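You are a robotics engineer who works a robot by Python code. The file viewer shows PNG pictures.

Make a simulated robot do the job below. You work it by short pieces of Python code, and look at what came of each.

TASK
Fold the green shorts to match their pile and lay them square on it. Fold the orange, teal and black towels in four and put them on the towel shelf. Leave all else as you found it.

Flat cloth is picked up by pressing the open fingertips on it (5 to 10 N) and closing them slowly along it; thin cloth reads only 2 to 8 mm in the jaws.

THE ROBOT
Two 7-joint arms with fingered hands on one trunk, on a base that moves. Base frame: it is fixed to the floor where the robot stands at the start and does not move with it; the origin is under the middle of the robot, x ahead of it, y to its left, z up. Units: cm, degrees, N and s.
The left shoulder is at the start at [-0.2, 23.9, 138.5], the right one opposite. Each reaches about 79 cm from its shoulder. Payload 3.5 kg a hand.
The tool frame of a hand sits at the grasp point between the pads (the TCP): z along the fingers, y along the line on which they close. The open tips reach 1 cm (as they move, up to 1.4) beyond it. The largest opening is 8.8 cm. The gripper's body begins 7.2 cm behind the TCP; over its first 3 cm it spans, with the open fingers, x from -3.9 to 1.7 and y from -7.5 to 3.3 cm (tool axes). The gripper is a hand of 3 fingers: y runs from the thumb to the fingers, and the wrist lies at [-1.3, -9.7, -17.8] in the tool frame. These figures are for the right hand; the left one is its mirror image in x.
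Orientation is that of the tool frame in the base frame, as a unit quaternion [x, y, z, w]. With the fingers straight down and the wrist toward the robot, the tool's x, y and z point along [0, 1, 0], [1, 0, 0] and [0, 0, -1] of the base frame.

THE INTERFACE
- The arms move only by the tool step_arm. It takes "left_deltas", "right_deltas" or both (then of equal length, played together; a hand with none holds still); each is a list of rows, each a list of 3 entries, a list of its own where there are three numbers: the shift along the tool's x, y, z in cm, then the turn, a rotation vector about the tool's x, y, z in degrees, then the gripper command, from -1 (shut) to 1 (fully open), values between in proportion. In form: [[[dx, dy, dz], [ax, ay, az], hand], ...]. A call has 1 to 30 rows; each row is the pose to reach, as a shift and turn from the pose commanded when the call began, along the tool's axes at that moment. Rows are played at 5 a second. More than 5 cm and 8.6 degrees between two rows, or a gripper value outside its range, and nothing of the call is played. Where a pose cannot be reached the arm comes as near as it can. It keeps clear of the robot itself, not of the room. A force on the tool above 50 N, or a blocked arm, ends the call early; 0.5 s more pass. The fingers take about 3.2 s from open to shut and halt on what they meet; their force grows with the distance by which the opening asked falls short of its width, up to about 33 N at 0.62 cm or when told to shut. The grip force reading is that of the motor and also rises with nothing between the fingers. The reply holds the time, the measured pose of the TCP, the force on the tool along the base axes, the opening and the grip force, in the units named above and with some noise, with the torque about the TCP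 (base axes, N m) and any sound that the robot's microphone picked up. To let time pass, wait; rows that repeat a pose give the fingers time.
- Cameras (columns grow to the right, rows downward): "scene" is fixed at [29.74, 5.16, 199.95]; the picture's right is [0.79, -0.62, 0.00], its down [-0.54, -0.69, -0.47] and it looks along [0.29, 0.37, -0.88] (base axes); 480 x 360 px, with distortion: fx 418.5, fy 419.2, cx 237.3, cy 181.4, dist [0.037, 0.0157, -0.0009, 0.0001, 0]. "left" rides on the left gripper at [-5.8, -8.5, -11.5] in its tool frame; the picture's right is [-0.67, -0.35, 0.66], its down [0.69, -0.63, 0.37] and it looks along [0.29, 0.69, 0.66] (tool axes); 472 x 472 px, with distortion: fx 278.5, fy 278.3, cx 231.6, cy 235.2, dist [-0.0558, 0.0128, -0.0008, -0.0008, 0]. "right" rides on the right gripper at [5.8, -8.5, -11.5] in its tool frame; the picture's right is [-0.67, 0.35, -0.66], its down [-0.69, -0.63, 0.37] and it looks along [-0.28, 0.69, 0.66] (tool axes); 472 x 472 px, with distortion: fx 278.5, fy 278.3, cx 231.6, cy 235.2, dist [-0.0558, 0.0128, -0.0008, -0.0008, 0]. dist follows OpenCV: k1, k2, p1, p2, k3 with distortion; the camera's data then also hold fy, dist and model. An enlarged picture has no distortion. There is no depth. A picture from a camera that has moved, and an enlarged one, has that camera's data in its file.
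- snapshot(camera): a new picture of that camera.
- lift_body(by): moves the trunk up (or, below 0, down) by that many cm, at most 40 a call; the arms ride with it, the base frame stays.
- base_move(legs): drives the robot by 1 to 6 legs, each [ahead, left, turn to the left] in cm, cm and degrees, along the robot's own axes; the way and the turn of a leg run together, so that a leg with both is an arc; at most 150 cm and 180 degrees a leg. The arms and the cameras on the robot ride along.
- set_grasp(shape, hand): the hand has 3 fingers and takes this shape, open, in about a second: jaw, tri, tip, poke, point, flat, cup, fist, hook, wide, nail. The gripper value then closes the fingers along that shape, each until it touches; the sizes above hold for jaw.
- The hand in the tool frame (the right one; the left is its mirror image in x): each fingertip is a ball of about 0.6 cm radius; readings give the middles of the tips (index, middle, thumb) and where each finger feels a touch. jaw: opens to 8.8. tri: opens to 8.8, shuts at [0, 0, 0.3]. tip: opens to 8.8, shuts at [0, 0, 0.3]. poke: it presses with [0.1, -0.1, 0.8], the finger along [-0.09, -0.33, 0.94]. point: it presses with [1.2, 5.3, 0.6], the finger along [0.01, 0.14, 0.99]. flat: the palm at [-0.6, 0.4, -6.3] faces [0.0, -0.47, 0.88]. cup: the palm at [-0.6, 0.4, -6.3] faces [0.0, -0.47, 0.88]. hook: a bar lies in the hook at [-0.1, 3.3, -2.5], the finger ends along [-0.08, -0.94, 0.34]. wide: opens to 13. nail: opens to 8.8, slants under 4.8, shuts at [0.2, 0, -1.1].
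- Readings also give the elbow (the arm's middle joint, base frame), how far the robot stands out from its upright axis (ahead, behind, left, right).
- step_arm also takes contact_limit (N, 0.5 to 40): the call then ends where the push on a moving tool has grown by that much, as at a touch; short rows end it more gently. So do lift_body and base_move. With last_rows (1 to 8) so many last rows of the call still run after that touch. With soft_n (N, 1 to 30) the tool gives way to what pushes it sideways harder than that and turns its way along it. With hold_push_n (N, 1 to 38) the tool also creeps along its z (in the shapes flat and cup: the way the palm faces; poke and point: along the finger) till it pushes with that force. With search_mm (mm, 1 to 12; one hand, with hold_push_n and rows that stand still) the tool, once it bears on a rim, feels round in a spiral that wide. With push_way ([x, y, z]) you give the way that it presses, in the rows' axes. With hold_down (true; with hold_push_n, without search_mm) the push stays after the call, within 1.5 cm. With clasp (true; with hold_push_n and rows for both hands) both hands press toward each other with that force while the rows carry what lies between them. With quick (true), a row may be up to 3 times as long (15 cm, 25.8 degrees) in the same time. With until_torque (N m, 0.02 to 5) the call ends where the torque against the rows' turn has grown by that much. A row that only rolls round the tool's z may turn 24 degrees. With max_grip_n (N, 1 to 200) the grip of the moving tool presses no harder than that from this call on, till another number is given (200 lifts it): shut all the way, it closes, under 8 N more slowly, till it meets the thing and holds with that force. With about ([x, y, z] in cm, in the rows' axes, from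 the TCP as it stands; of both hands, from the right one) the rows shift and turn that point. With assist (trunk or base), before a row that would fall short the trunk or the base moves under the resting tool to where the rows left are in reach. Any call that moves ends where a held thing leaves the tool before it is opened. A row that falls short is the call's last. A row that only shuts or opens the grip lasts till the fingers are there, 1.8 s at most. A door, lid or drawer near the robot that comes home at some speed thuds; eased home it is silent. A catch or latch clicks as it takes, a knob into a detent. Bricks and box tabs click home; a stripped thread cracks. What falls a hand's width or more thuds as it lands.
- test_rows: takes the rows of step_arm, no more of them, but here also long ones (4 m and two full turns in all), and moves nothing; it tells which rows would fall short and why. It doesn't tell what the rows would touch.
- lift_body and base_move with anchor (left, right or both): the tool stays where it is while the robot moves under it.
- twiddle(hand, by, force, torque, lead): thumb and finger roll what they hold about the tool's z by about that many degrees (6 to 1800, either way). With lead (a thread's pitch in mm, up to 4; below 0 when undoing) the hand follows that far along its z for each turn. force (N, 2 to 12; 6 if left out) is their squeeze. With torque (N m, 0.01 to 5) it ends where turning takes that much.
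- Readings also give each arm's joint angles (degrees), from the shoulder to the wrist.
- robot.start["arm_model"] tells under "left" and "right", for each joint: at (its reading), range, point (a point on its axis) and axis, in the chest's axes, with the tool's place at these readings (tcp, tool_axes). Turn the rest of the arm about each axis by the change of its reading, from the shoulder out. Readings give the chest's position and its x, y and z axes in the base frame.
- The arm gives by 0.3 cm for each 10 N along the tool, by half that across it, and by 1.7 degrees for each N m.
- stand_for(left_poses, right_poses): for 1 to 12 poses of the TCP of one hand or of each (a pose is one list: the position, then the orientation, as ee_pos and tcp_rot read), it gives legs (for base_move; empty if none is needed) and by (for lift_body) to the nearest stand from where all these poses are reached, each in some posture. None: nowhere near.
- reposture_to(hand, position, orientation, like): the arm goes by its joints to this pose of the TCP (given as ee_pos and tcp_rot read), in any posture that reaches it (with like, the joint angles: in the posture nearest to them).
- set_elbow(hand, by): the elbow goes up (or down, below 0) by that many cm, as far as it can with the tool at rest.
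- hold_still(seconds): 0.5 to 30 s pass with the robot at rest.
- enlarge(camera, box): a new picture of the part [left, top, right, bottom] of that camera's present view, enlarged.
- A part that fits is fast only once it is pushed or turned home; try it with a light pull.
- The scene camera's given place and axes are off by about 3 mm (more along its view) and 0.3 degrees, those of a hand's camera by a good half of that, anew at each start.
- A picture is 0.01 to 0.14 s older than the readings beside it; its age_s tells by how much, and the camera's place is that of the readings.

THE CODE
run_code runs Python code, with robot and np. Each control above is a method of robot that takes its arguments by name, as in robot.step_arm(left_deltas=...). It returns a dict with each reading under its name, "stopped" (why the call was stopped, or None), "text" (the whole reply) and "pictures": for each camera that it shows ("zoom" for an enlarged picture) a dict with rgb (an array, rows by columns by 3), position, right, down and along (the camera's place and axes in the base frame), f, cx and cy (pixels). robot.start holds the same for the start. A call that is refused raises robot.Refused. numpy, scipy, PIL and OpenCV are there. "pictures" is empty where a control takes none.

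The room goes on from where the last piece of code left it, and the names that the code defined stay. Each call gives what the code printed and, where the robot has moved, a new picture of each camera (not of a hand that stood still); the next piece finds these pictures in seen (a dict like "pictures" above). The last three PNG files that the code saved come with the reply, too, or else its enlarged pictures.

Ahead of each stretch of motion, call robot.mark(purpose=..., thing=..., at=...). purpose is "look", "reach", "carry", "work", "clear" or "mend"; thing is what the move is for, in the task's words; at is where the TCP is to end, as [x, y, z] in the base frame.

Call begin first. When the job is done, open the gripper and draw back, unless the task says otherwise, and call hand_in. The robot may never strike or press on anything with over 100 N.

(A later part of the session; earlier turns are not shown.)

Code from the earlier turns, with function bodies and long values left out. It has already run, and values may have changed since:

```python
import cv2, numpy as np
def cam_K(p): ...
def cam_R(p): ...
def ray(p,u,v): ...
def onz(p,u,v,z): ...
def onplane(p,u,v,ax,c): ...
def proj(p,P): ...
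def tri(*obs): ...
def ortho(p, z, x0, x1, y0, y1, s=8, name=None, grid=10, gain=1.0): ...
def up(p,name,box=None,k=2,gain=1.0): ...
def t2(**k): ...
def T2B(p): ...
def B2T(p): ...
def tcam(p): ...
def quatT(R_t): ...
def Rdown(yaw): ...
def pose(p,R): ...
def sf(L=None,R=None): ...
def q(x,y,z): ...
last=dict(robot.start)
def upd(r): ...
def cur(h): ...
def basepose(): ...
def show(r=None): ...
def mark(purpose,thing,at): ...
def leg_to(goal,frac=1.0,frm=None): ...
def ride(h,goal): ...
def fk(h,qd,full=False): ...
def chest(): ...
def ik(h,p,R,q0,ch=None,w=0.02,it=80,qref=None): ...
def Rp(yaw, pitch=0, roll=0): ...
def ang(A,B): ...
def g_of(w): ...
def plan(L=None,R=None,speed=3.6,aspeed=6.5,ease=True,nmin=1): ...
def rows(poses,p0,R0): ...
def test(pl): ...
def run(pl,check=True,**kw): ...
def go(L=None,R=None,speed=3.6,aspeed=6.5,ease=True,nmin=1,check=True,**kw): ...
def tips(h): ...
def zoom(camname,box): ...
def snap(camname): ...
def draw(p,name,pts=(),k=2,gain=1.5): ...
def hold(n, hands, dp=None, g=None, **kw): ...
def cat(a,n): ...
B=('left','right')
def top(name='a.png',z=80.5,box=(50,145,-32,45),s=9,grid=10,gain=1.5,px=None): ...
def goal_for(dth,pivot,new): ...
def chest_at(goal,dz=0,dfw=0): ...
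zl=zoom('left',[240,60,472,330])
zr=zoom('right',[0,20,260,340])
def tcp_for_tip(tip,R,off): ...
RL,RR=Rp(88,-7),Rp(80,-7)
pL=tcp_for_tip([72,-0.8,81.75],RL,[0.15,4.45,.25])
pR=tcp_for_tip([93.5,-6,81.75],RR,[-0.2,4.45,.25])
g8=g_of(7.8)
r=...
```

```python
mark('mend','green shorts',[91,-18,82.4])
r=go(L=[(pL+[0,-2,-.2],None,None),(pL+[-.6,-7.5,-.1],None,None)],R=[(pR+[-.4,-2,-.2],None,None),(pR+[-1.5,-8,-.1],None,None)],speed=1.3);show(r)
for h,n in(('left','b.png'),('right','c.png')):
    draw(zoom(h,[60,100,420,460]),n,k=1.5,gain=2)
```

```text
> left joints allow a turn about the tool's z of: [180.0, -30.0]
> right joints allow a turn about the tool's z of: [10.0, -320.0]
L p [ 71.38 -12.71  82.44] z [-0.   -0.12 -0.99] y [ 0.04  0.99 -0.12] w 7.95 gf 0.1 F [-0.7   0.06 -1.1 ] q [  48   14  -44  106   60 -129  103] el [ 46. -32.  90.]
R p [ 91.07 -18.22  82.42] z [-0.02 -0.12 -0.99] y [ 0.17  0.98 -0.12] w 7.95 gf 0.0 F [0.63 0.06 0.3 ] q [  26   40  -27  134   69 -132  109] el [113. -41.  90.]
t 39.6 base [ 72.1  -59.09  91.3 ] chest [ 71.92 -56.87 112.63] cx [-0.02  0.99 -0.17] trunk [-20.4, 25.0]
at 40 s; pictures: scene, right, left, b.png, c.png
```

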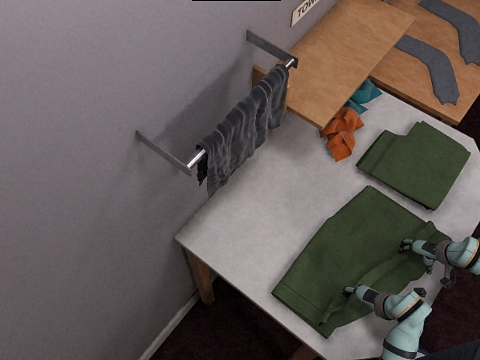

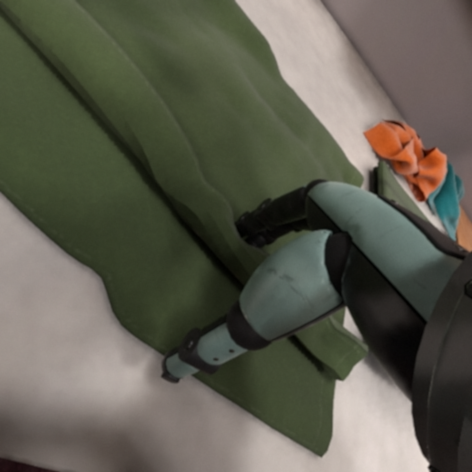

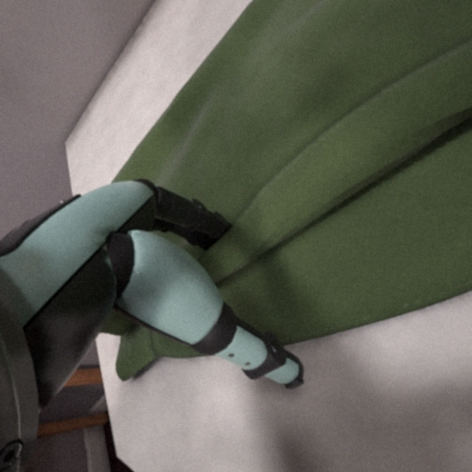

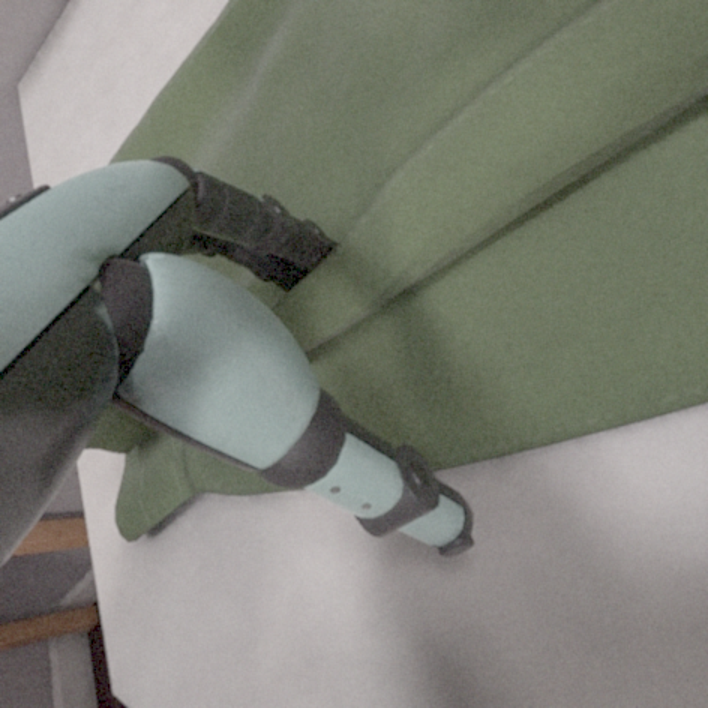

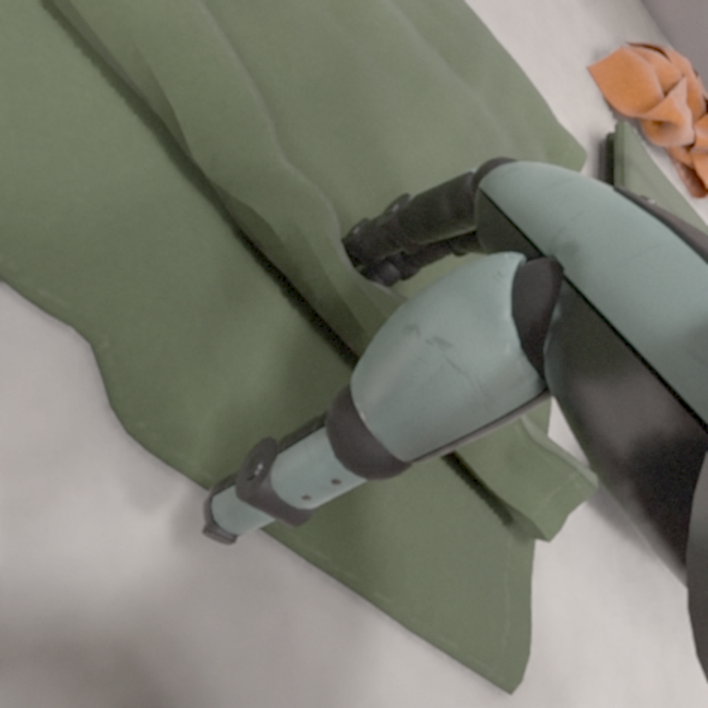

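```python
pl=plan(L=[(pL+[-1.3,-12.5,0],Rp(88,-5),None),(pL+[-2,-17,0],Rp(88,-3),None)],R=[(pR+[-2,-13.5,0],Rp(84,-5),None),(pR+[-2.5,-18.5,0],Rp(88,-3),None)],speed=1.5)
print(test(pl))
```

```text
right hand would fall short: row 5, 6, 7, 8, 9 (row 5: joint 4 at its end (1 is at the shoulder); short by 0.5 cm and 0.0 degrees; the last pose is in reach with the trunk moved by 5.0 cm; with assist the robot looks for a place from which the rows are in reach)
at 40 s; pictures: scene
```

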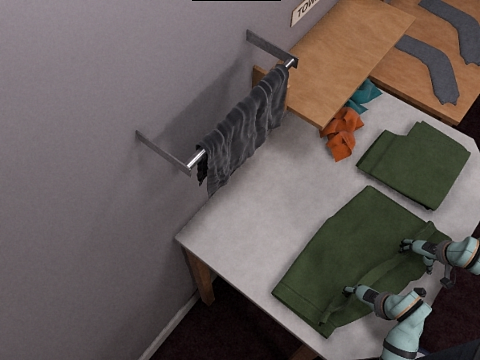

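```python
mark('mend','green shorts',pR+[-2.5,-18.5,0])
r=upd(robot.lift_body(by=7,anchor='both'));show(r)
r=go(L=[(pL+[-1.3,-12.5,0],Rp(88,-6),None),(pL+[-2,-17,0],Rp(88,-5),None)],R=[(pR+[-2,-13.5,0],Rp(84,-6),None),(pR+[-2.5,-18.5,0],Rp(88,-5),None)],speed=1.5);show(r)
for h,n in(('left','b.png'),('right','c.png')):
    draw(snap(h),n,k=1.5,gain=2)
```

```text
L p [ 71.36 -12.73  82.37] z [-0.   -0.12 -0.99] y [ 0.04  0.99 -0.12] w 7.95 gf 0.0 F [-0.15 -1.09 -0.3 ] q [  45   16  -53   93   48 -105   94] el [ 45. -34.  98.]
R p [ 91.06 -18.2   82.36] z [-0.02 -0.12 -0.99] y [ 0.17  0.98 -0.12] w 7.95 gf 0.0 F [ 1.05 -0.76  0.4 ] q [  20   39  -36  120   50 -109   96] el [113. -44.  97.]
t 41.6 base [ 72.1  -59.09  91.3 ] chest [ 71.96 -59.24 119.83] cx [-0.02  1.   -0.09] trunk [-27.4, 18.0]
> left joints allow a turn about the tool's z of: [320.0, -40.0]
> right joints allow a turn about the tool's z of: [70.0, -320.0]
L p [ 70.02 -22.15  82.61] z [ 0.   -0.09 -1.  ] y [ 0.04  1.   -0.09] w 7.95 gf 0.1 F [-0.9  -1.23 -0.1 ] q [  32   18  -56  114   44 -119  105] el [ 42. -40.  94.]
R p [ 90.01 -28.81  82.6 ] z [-0.   -0.08 -1.  ] y [ 0.04  1.   -0.08] w 7.95 gf 0.1 F [ 0.34  0.13 -0.2 ] q [   6   45  -42  139   39 -108   97] el [115. -51.  97.]
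t 44.0 base [ 72.1  -59.09  91.3 ] chest [ 71.97 -59.34 119.84] cx [-0.02  1.   -0.09] trunk [-27.4, 18.0]
at 44 s; pictures: scene, right, left, b.png, c.png
```

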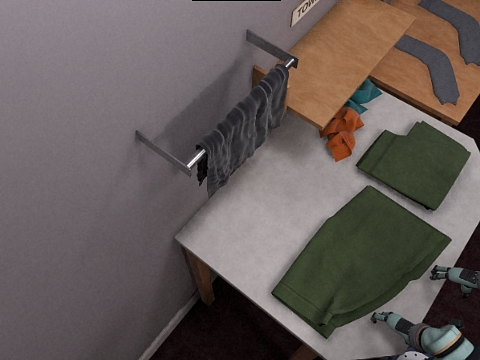

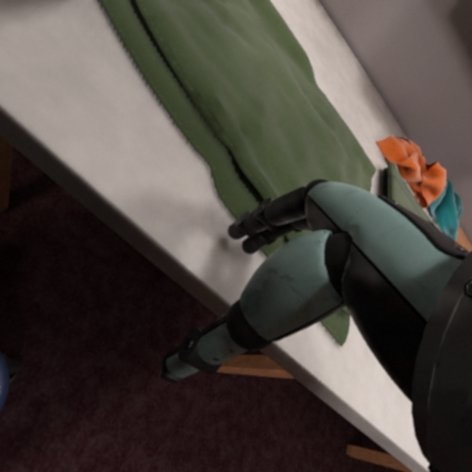

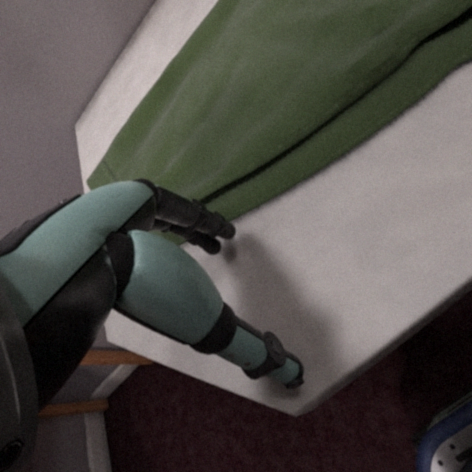

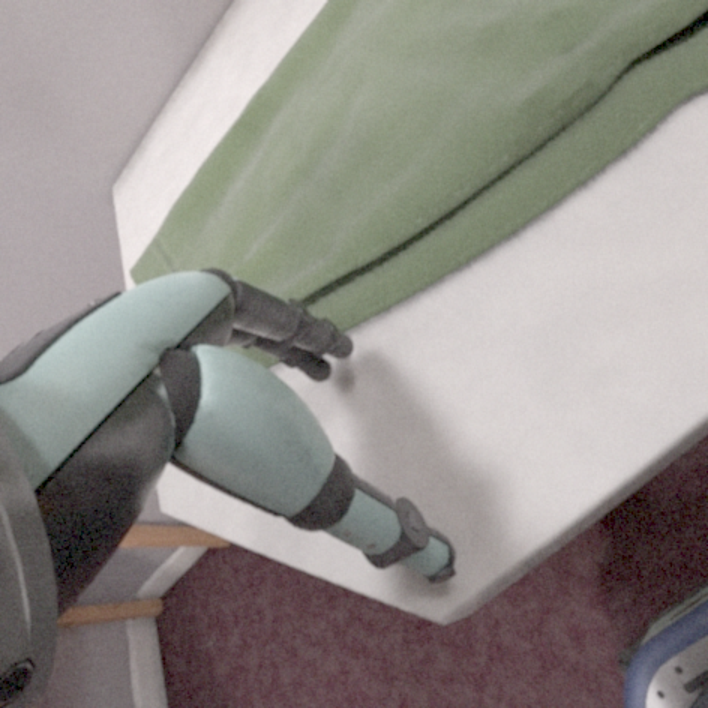

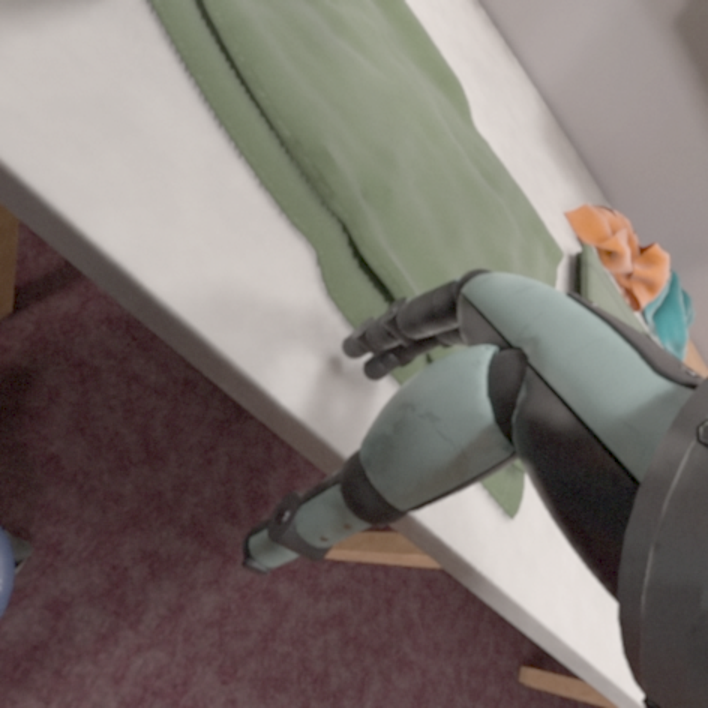

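```python
_=top(box=(54,110,-28,14),s=17,grid=5,gain=2.2,z=81)
draw(zoom('scene',[265,265,365,345]),'b.png',k=2,gain=2.2)
draw(zoom('scene',[380,195,470,295]),'c.png',k=2,gain=2.2)
```

```text
at 44 s; pictures: a.png, b.png, c.png
```

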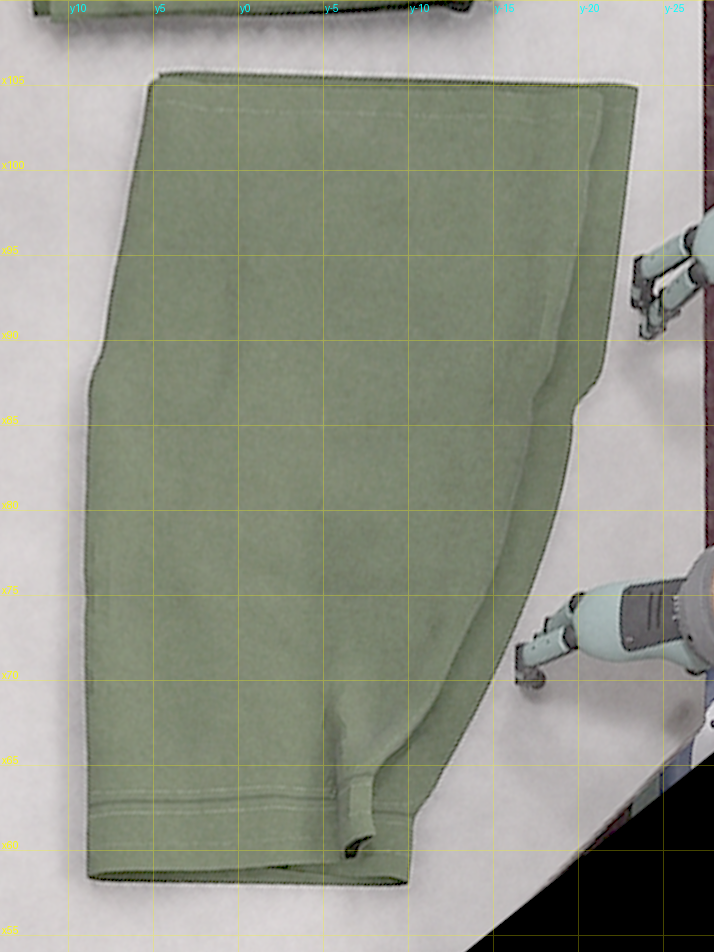

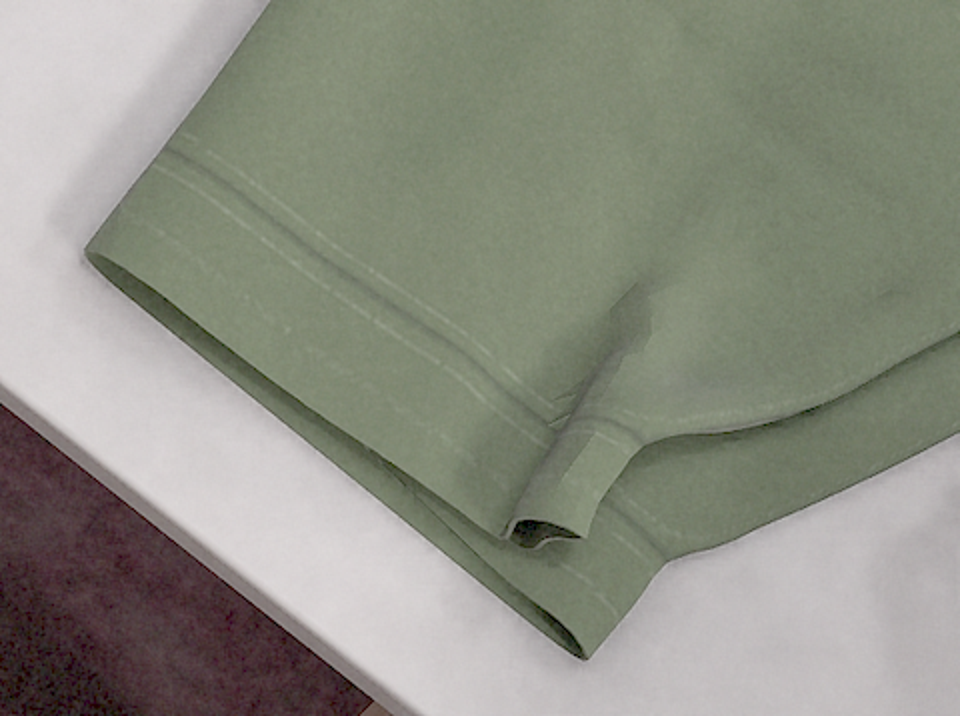

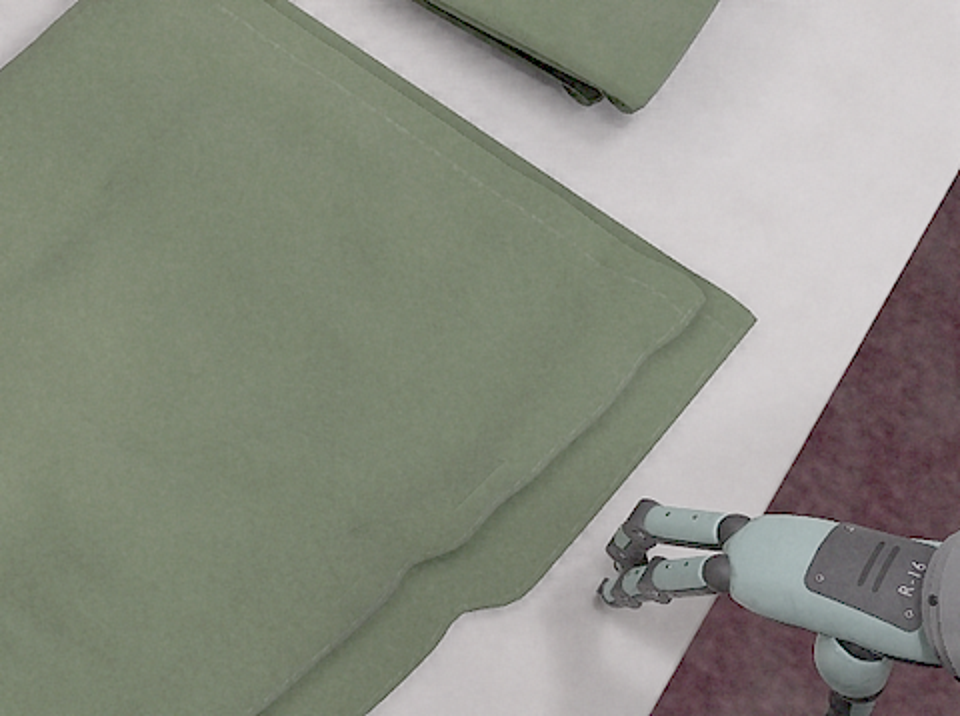

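```python
goal=[72,-47,91.3]
for h,p,R in(('left',[59.7,6.3,81.3],Rp(5,10)),('right',[59.7,-6.5,81.3],Rp(175,-10)),('left',[55,6.3,83],Rp(5,10)),('right',[55,-6.5,83],Rp(175,-10)),('left',[68,6.3,97],Rp(5,-10)),('right',[68,-6.5,97],Rp(175,10))):
    qq,e1,e2,pts=ik(h,p,R,last[h+'_joint angles'],ch=chest_at(goal));print(h,qq,round(e1,1),round(e2,1),pts[3])
g4=g_of(4.4)
pl=plan(L=[([67,-19,88],Rp(70,0),g_of(7)),([59.7,-5.8,88],Rp(5,10),g4)],R=[([86,-26,88],Rp(105,-5),g_of(7)),([66,-16,88],Rp(170,-10),g4)],speed=3.6,aspeed=7.5)
print(len(pl['left']),test(pl))
```

```text
left [ 43.02  19.57 -16.28  59.22 100.98 -91.82 -48.3 ] 0.0 0.0 [ 41.27 -21.62  99.02]
right [ 50.24   3.04 -51.41  74.89  72.04 -85.67   2.92] 0.0 0.0 [ 91.22 -19.99  99.14]
left [ 42.01  23.7  -12.27  61.04 105.39 -98.46 -47.11] 0.0 0.0 [ 38.94 -22.06  99.48]
right [ 53.88  -5.91 -47.89  65.95  69.   -86.85   2.59] 0.0 0.0 [ 86.36 -20.2  100.56]
left [ 68.96  26.3  -43.69  72.79 107.85 -99.03  -6.1 ] 0.0 0.0 [ 42.47 -13.82 110.56]
right [ 56.23  35.49 -49.79 109.49  93.7  -70.47   6.72] 0.0 0.1 [106.64 -16.77 106.15]
13 every row is in reach
at 44 s; pictures: scene
```

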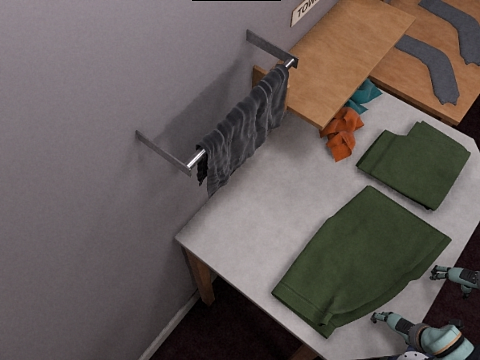

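```python
mark('reach','green shorts',[59.7,6.3,84])
r=run(pl);r=upd(robot.base_move(legs=[leg_to(goal)]))
r=go(L=[([59.8,6.3,84.2],Rp(5,10),g4)],R=[([59.8,-3.8,84.0],Rp(175,-10),g4)],speed=2.5);show(r)
for h,n in(('left','a.png'),('right','b.png')):
    z=zoom(h,[110,150,370,410]);T=tips(h);T2=T.copy();T2[:,2]=80.6
    draw(z,n,list(T2),k=1.6,gain=2.0);print(h,T)
```

```text
> left joints allow a turn about the tool's z of: [60.0, -140.0]
> right joints allow a turn about the tool's z of: [100.0, -80.0]
> left joints allow a turn about the tool's z of: [50.0, -70.0]
> right joints allow a turn about the tool's z of: [80.0, -50.0]
L p [59.76  6.27 84.21] z [ 0.17  0.01 -0.99] y [0.98 0.09 0.17] w 4.38 gf 0.1 F [ 1.21 -0.08  0.7 ] q [ 52  36 -47  67 120 -72 -48] el [ 35. -20. 105.]
R p [59.79 -3.82 83.97] z [ 0.17 -0.01 -0.99] y [-0.98  0.08 -0.17] w 4.38 gf 0.1 F [ 0.03 -0.73  0.  ] q [ 57   6 -53  74  79 -85   4] el [ 92. -17. 102.]
t 51.0 base [ 71.62 -46.56  91.5 ] chest [ 71.67 -46.77 119.95] cx [-0.02  1.   -0.09] trunk [-27.5, 17.9]
left [[62.63  6.04 84.31]
 [62.53  7.41 84.4 ]
 [57.12  5.94 83.52]]
right [[57.02 -4.04 83.2 ]
 [57.23 -2.63 83.19]
 [62.54 -4.05 84.17]]
at 51 s; pictures: scene, right, left, a.png, b.png
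```

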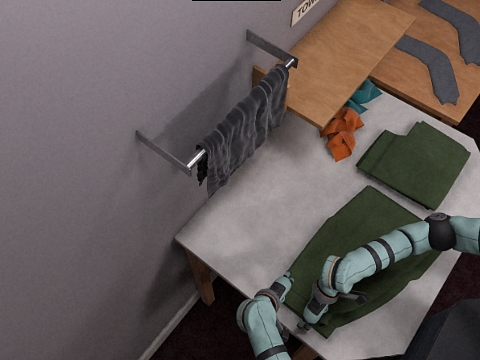

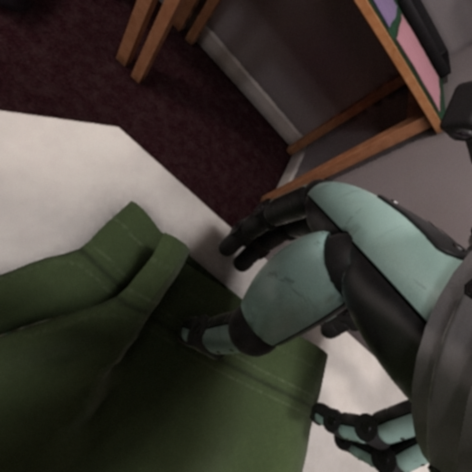

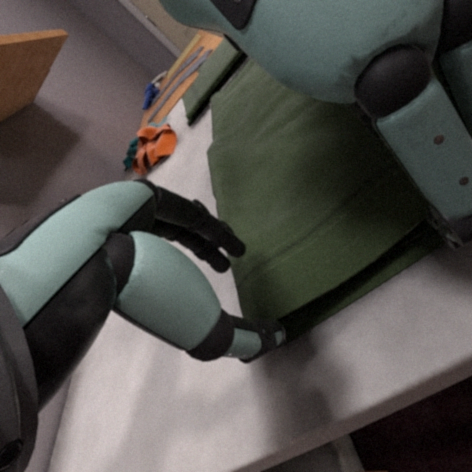

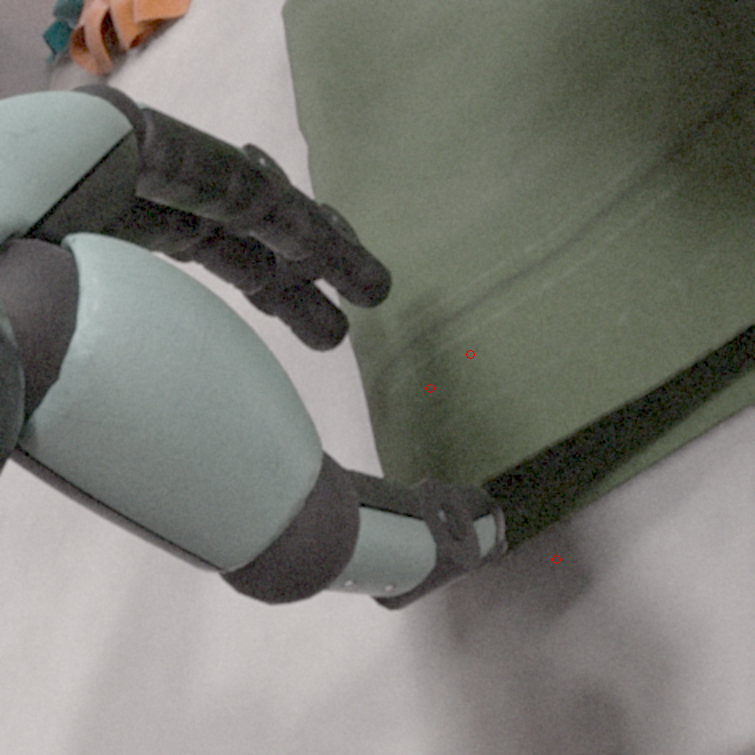

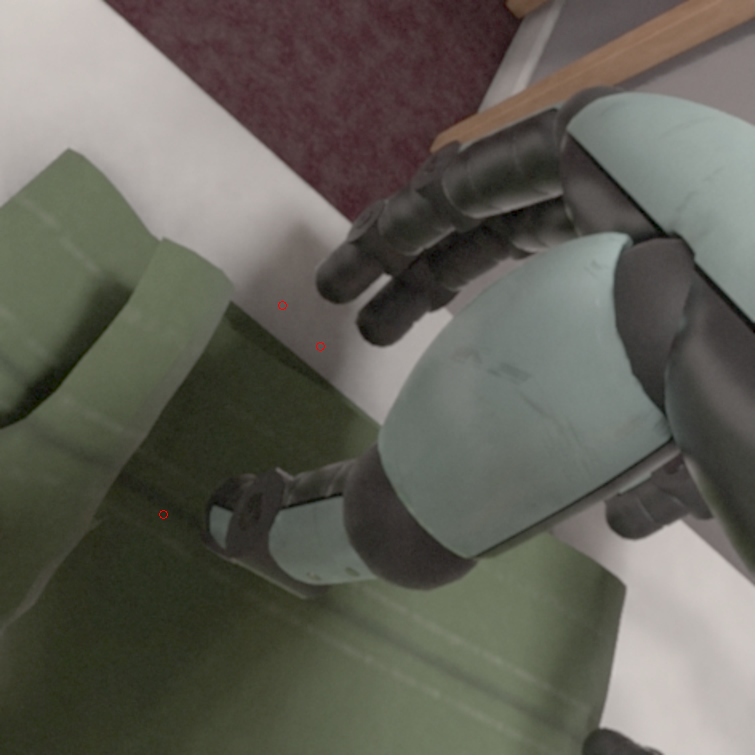

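```python
mark('reach','green shorts',[59.8,-6.8,81.5])
r=go(L=[([59.8,6.1,83],None,None),([59.8,6.0,82.0],None,None)],R=[([59.8,-4.0,82.3],None,None),([59.8,-6.8,82.0],None,None)],speed=1.2)
r=run(cat(hold(1,B,[0,0,-.3]),4),hold_push_n=6);show(r);print(tips('left'),tips('right'))
draw(zoom('right',[110,150,370,410]),'c.png',k=1.4,gain=2.0)
mark('work','green shorts',[60.2,-6.8,81.3])
r=run(cat(hold(10,B,[0.4,0,0],g=-1),3),hold_push_n=6);show(r);print(tips('left'),tips('right'))
for h,n in(('left','a.png'),('right','b.png')):
    draw(zoom(h,[130,170,350,390]),n,k=1.6,gain=2.2)
```

```text
> left joints allow a turn about the tool's z of: [40.0, -70.0]
> right joints allow a turn about the tool's z of: [70.0, -60.0]
> left joints allow a turn about the tool's z of: [40.0, -70.0]
> right joints allow a turn about the tool's z of: [70.0, -60.0]
L p [59.92  5.99 81.49] z [ 0.17  0.01 -0.99] y [0.98 0.09 0.17] w 4.41 gf 0.0 F [-1.42 -2.13  6.9 ] q [ 50  33 -46  63 119 -70 -53] el [ 36. -20. 104.]
R p [59.74 -6.86 81.57] z [ 0.17 -0.01 -0.99] y [-0.98  0.08 -0.17] w 4.32 gf 0.1 F [1.04 0.48 7.  ] q [ 52   7 -56  78  74 -82   6] el [ 92. -19. 100.]
t 53.7 base [ 71.62 -46.56  91.5 ] chest [ 71.7  -46.96 119.96] cx [-0.02  1.   -0.09] trunk [-27.5, 17.9]
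[[62.79  5.76 81.58]
 [62.69  7.13 81.67]
 [57.16  5.74 80.8 ]] [[57.08 -7.17 80.85]
 [57.18 -5.67 80.81]
 [62.5  -7.09 81.75]]
> left joints allow a turn about the tool's z of: [40.0, -70.0]
> right joints allow a turn about the tool's z of: [80.0, -60.0]
L p [60.42  5.93 81.27] z [ 0.17  0.01 -0.98] y [0.98 0.09 0.17] w 0.38 gf 32.8 F [-0.   -3.08  6.6 ] q [ 50  33 -46  62 119 -70 -53] el [ 36. -20. 103.]
R p [60.28 -6.84 81.3 ] z [ 0.17 -0.01 -0.99] y [-0.98  0.08 -0.17] w 0.46 gf 33.1 F [-1.46  2.09  6.  ] q [ 52   7 -56  78  74 -82   6] el [ 93. -19. 100.]
t 60.8 base [ 71.62 -46.56  91.5 ] chest [ 71.73 -46.99 119.95] cx [-0.02  1.   -0.09] trunk [-27.5, 17.9]
[[61.28  5.55 81.1 ]
 [60.99  7.09 81.23]
 [60.19  5.98 81.22]] [[59.38 -7.36 80.88]
 [59.63 -6.   80.84]
 [60.27 -6.78 81.35]]
at 61 s; pictures: scene, right, left, c.png, a.png, b.png
```

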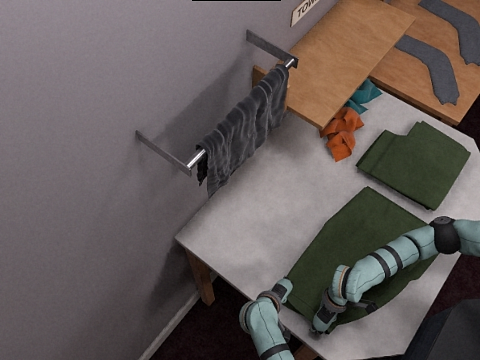

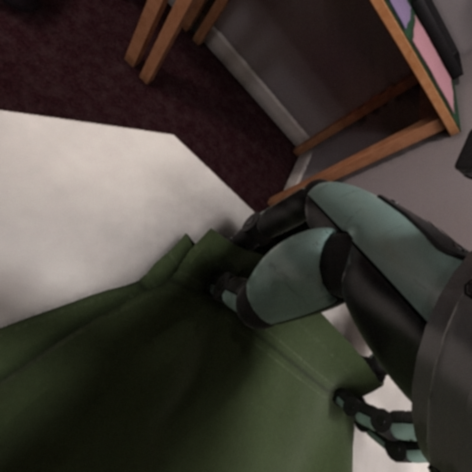

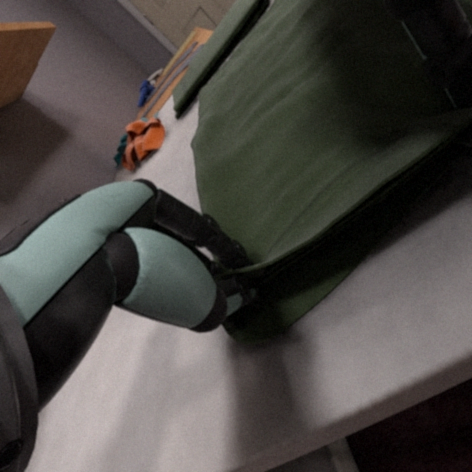

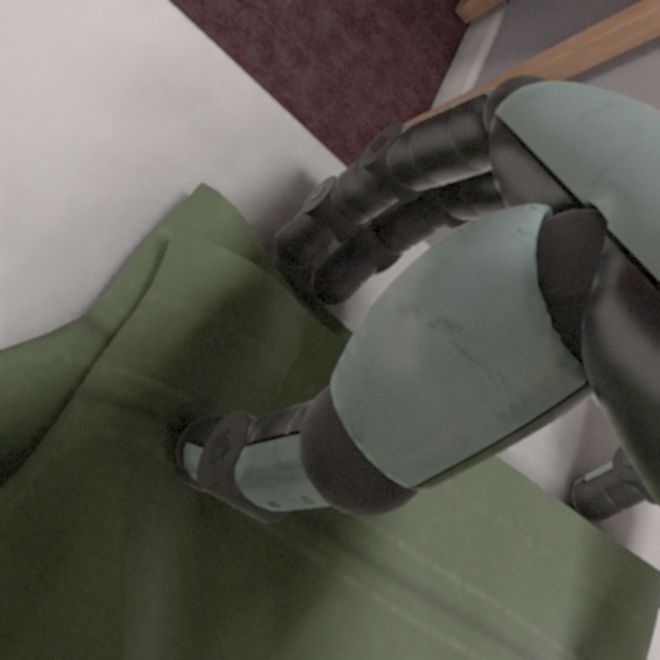

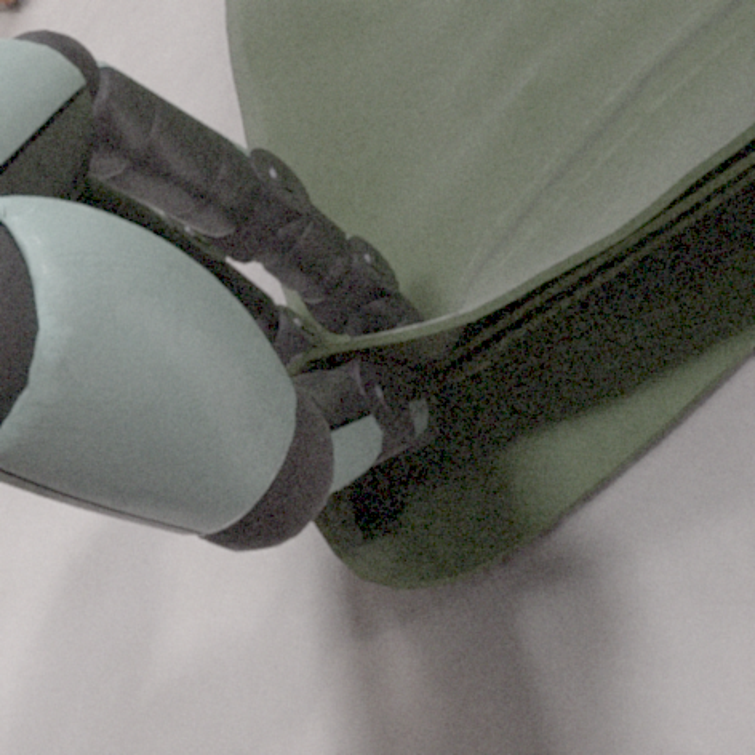

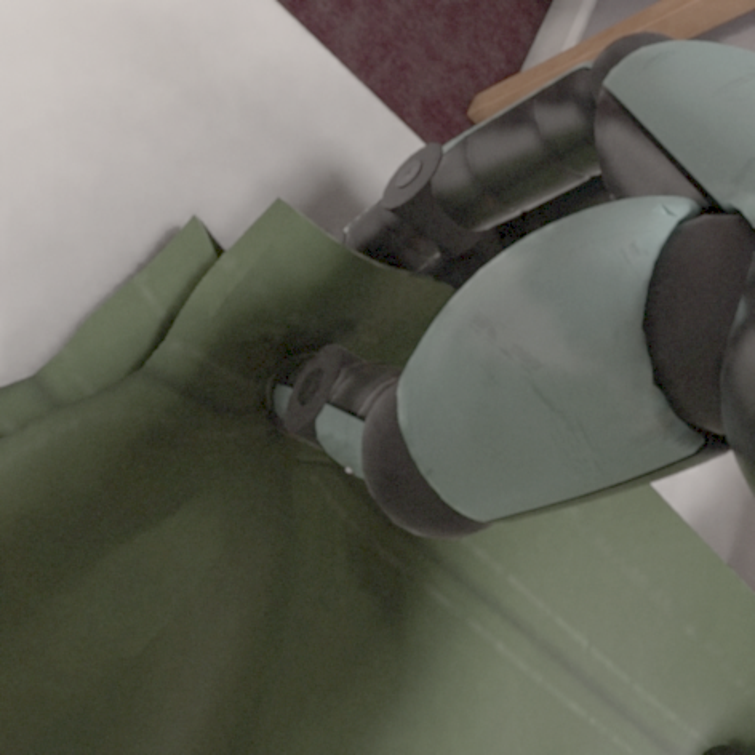

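```python
mark('work','green shorts',[58.5,-6.8,86])
r=go(L=[([58.5,6.0,86],None,None)],R=[([58.5,-6.8,86],None,None)],speed=1.5);show(r)
draw(zoom('left',[150,170,450,470]),'a.png',k=1.8,gain=2.4)
draw(zoom('right',[90,130,370,410]),'b.png',k=1.6,gain=2.4)
draw(zoom('scene',[255,260,365,350]),'c.png',k=2,gain=2.2)
```

```text
> left joints allow a turn about the tool's z of: [60.0, -70.0]
> right joints allow a turn about the tool's z of: [80.0, -60.0]
L p [58.47  6.05 85.74] z [ 0.17  0.01 -0.99] y [0.98 0.09 0.17] w 0.12 gf 33.2 F [ 0.04 -1.14 -0.3 ] q [ 51  39 -45  70 121 -73 -47] el [ 34. -20. 105.]
R p [58.51 -6.77 85.75] z [ 0.18 -0.02 -0.98] y [-0.98  0.08 -0.18] w 0.35 gf 32.6 F [0.38 0.73 1.2 ] q [ 57   6 -55  81  78 -88  12] el [ 92. -17. 102.]
t 62.4 base [ 71.62 -46.56  91.5 ] chest [ 71.66 -46.78 119.94] cx [-0.02  1.   -0.09] trunk [-27.5, 17.9]
at 63 s; pictures: scene, right, left, a.png, b.png, c.png
```

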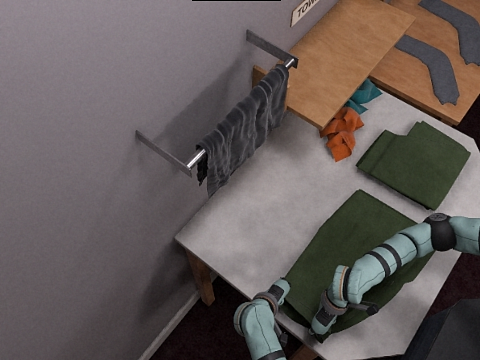

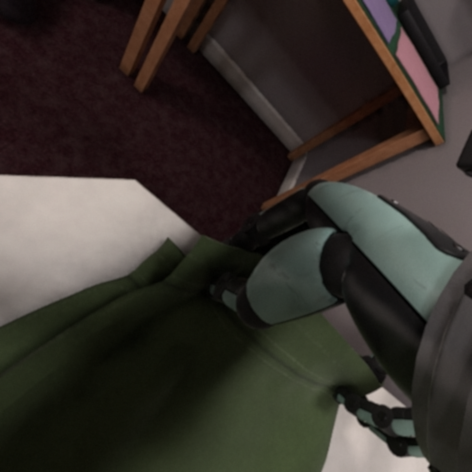

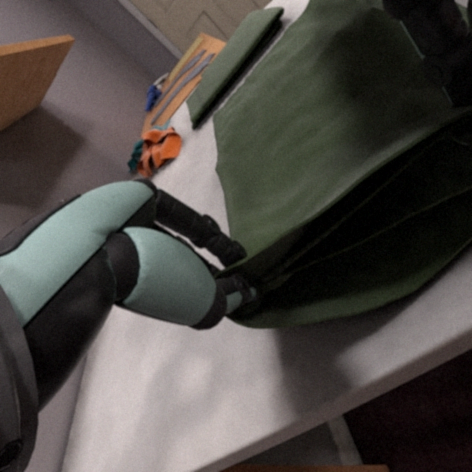

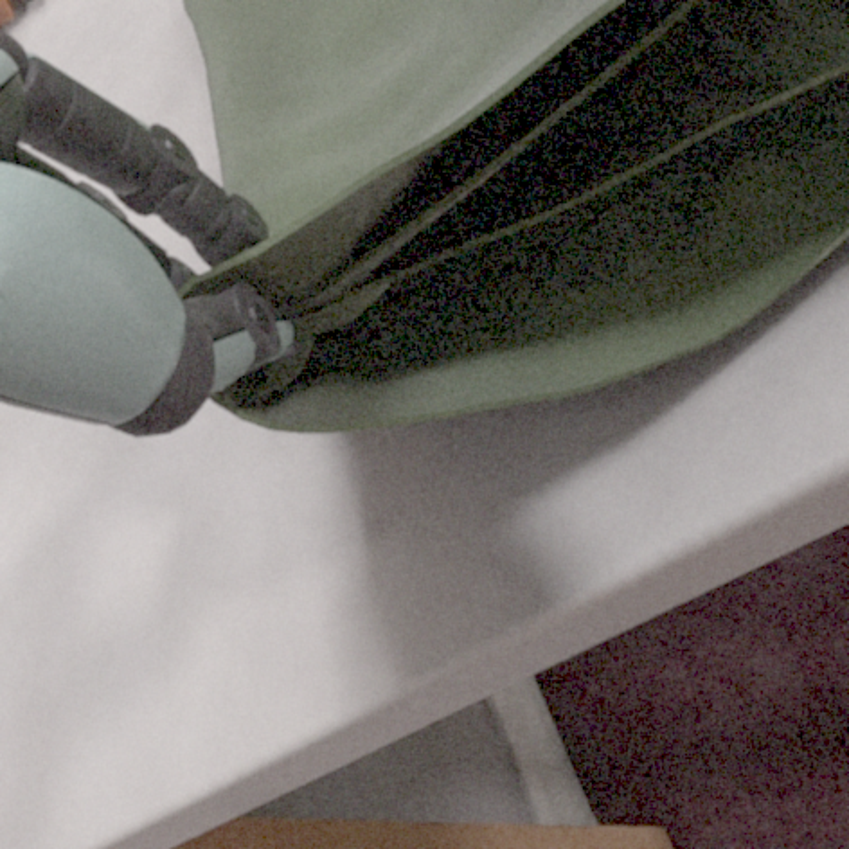

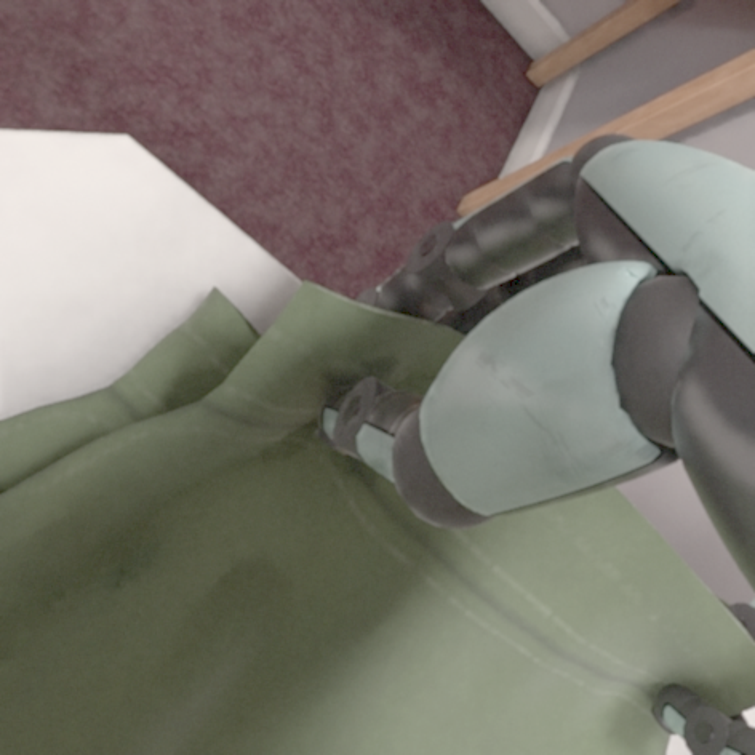

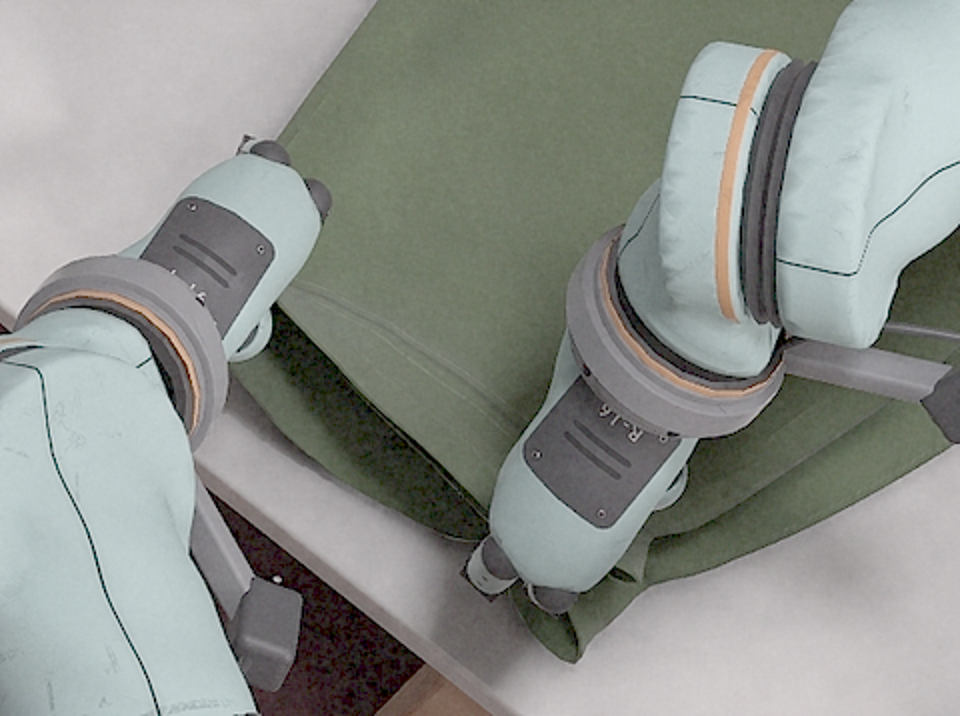

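```python
zr=zoom('right',[90,130,370,410]);zs=zoom('scene',[255,260,365,350])
def px(u,v,k): return (u+.5)/k-.5,(v+.5)/k-.5
print('lower corner',tri((zr,*px(215,290,1.6)),(zs,*px(578,662,2))))
print('upper corner',tri((zr,*px(304,281,1.6)),(zs,*px(614,576,2))),tri((zr,*px(304,281,1.6)),(zs,*px(642,583,2))))
draw(zoom('left',[330,60,472,290]),'a.png',k=1.8,gain=3)
draw(zoom('scene',[295,305,345,345]),'b.png',k=2,gain=2.4)
```

```text
lower corner (array([56.13, -9.75, 81.61]), [0.03, 0.03])
upper corner (array([57.66, -9.19, 87.11]), [0.41, 0.41]) (array([57.98, -9.69, 87.83]), [0.12, 0.12])
at 63 s; pictures: a.png, b.png
```

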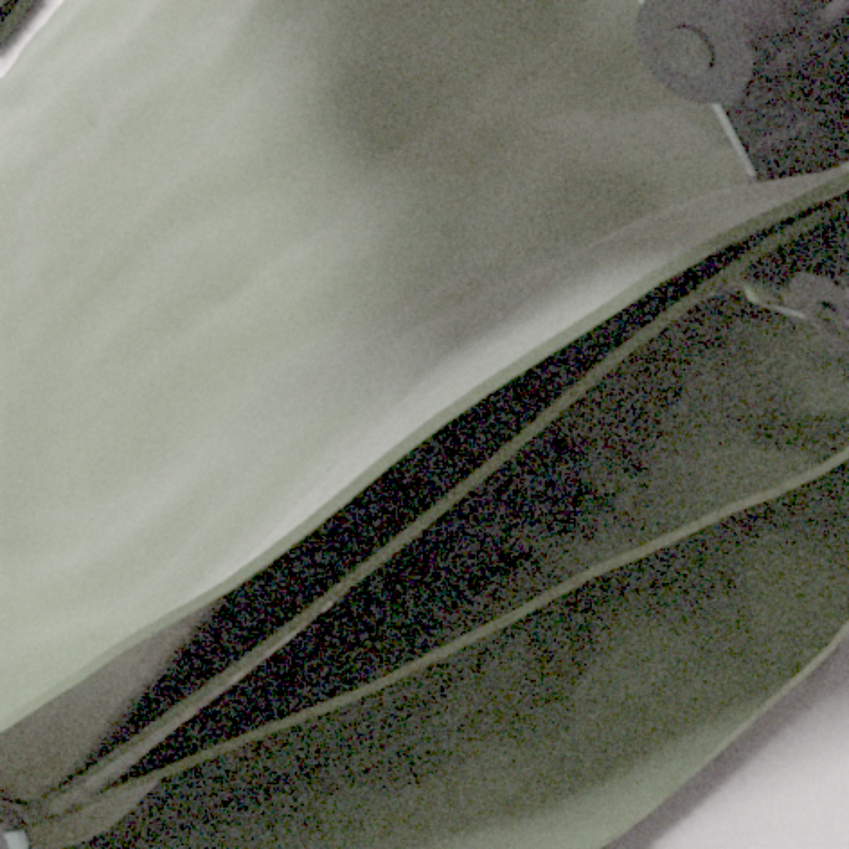

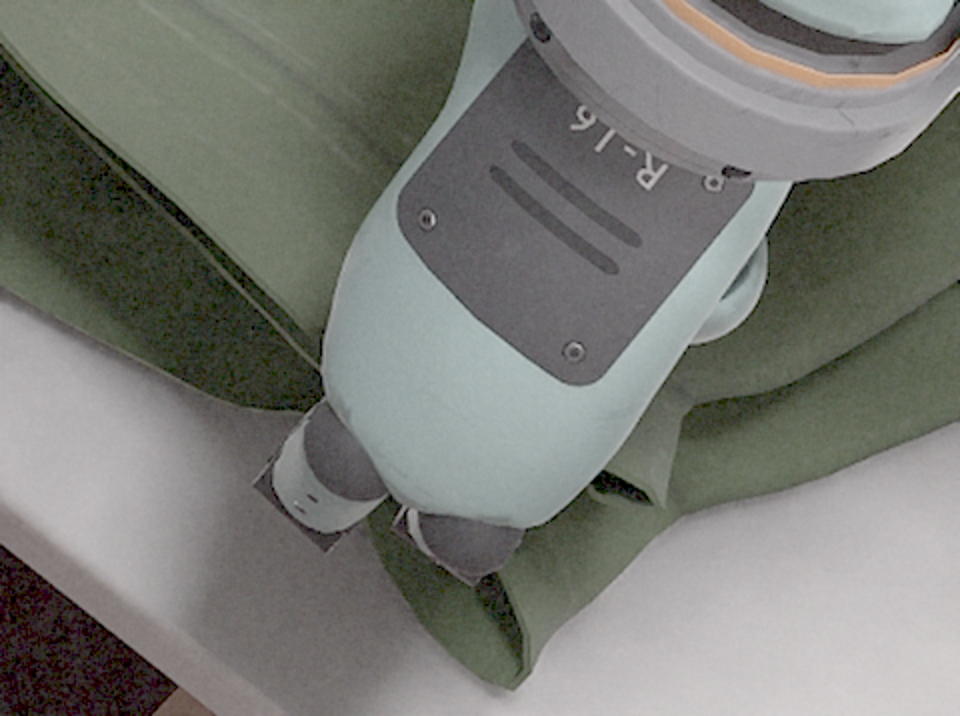

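```python
mark('mend','green shorts',[52.5,-6.8,82.6])
r=upd(robot.lift_body(by=-3.2))
b=basepose();goal=[b[0]-6,b[1],b[2]]
r=upd(robot.base_move(legs=[leg_to(goal)]));show(r)
zl=zoom('left',[150,120,472,442]);draw(zl,'a.png',k=1.8,gain=2.4)
zr=zoom('right',[90,130,370,410]);draw(zr,'b.png',k=1.6,gain=2.4)
_=top(name='c.png',box=(42,110,-28,14),s=14,grid=5,gain=2.2,z=81)
```

```text
L p [52.29  6.13 82.47] z [ 0.18  0.01 -0.98] y [0.98 0.09 0.18] w 0.12 gf 33.2 F [ 0.17 -1.48  0.2 ] q [ 48  36 -35  74 115 -80 -42] el [ 28. -20. 100.]
R p [52.39 -6.71 82.51] z [ 0.18 -0.02 -0.98] y [-0.98  0.08 -0.18] w 0.35 gf 32.7 F [-0.49  0.53  0.2 ] q [ 64  11 -63  84  82 -81  16] el [ 87. -14. 101.]
t 65.5 base [ 66.03 -47.03  91.2 ] chest [ 65.44 -45.68 116.65] cx [-0.02  0.99 -0.12] trunk [-24.3, 21.2]
at 66 s; pictures: scene, right, left, a.png, b.png, c.png
```

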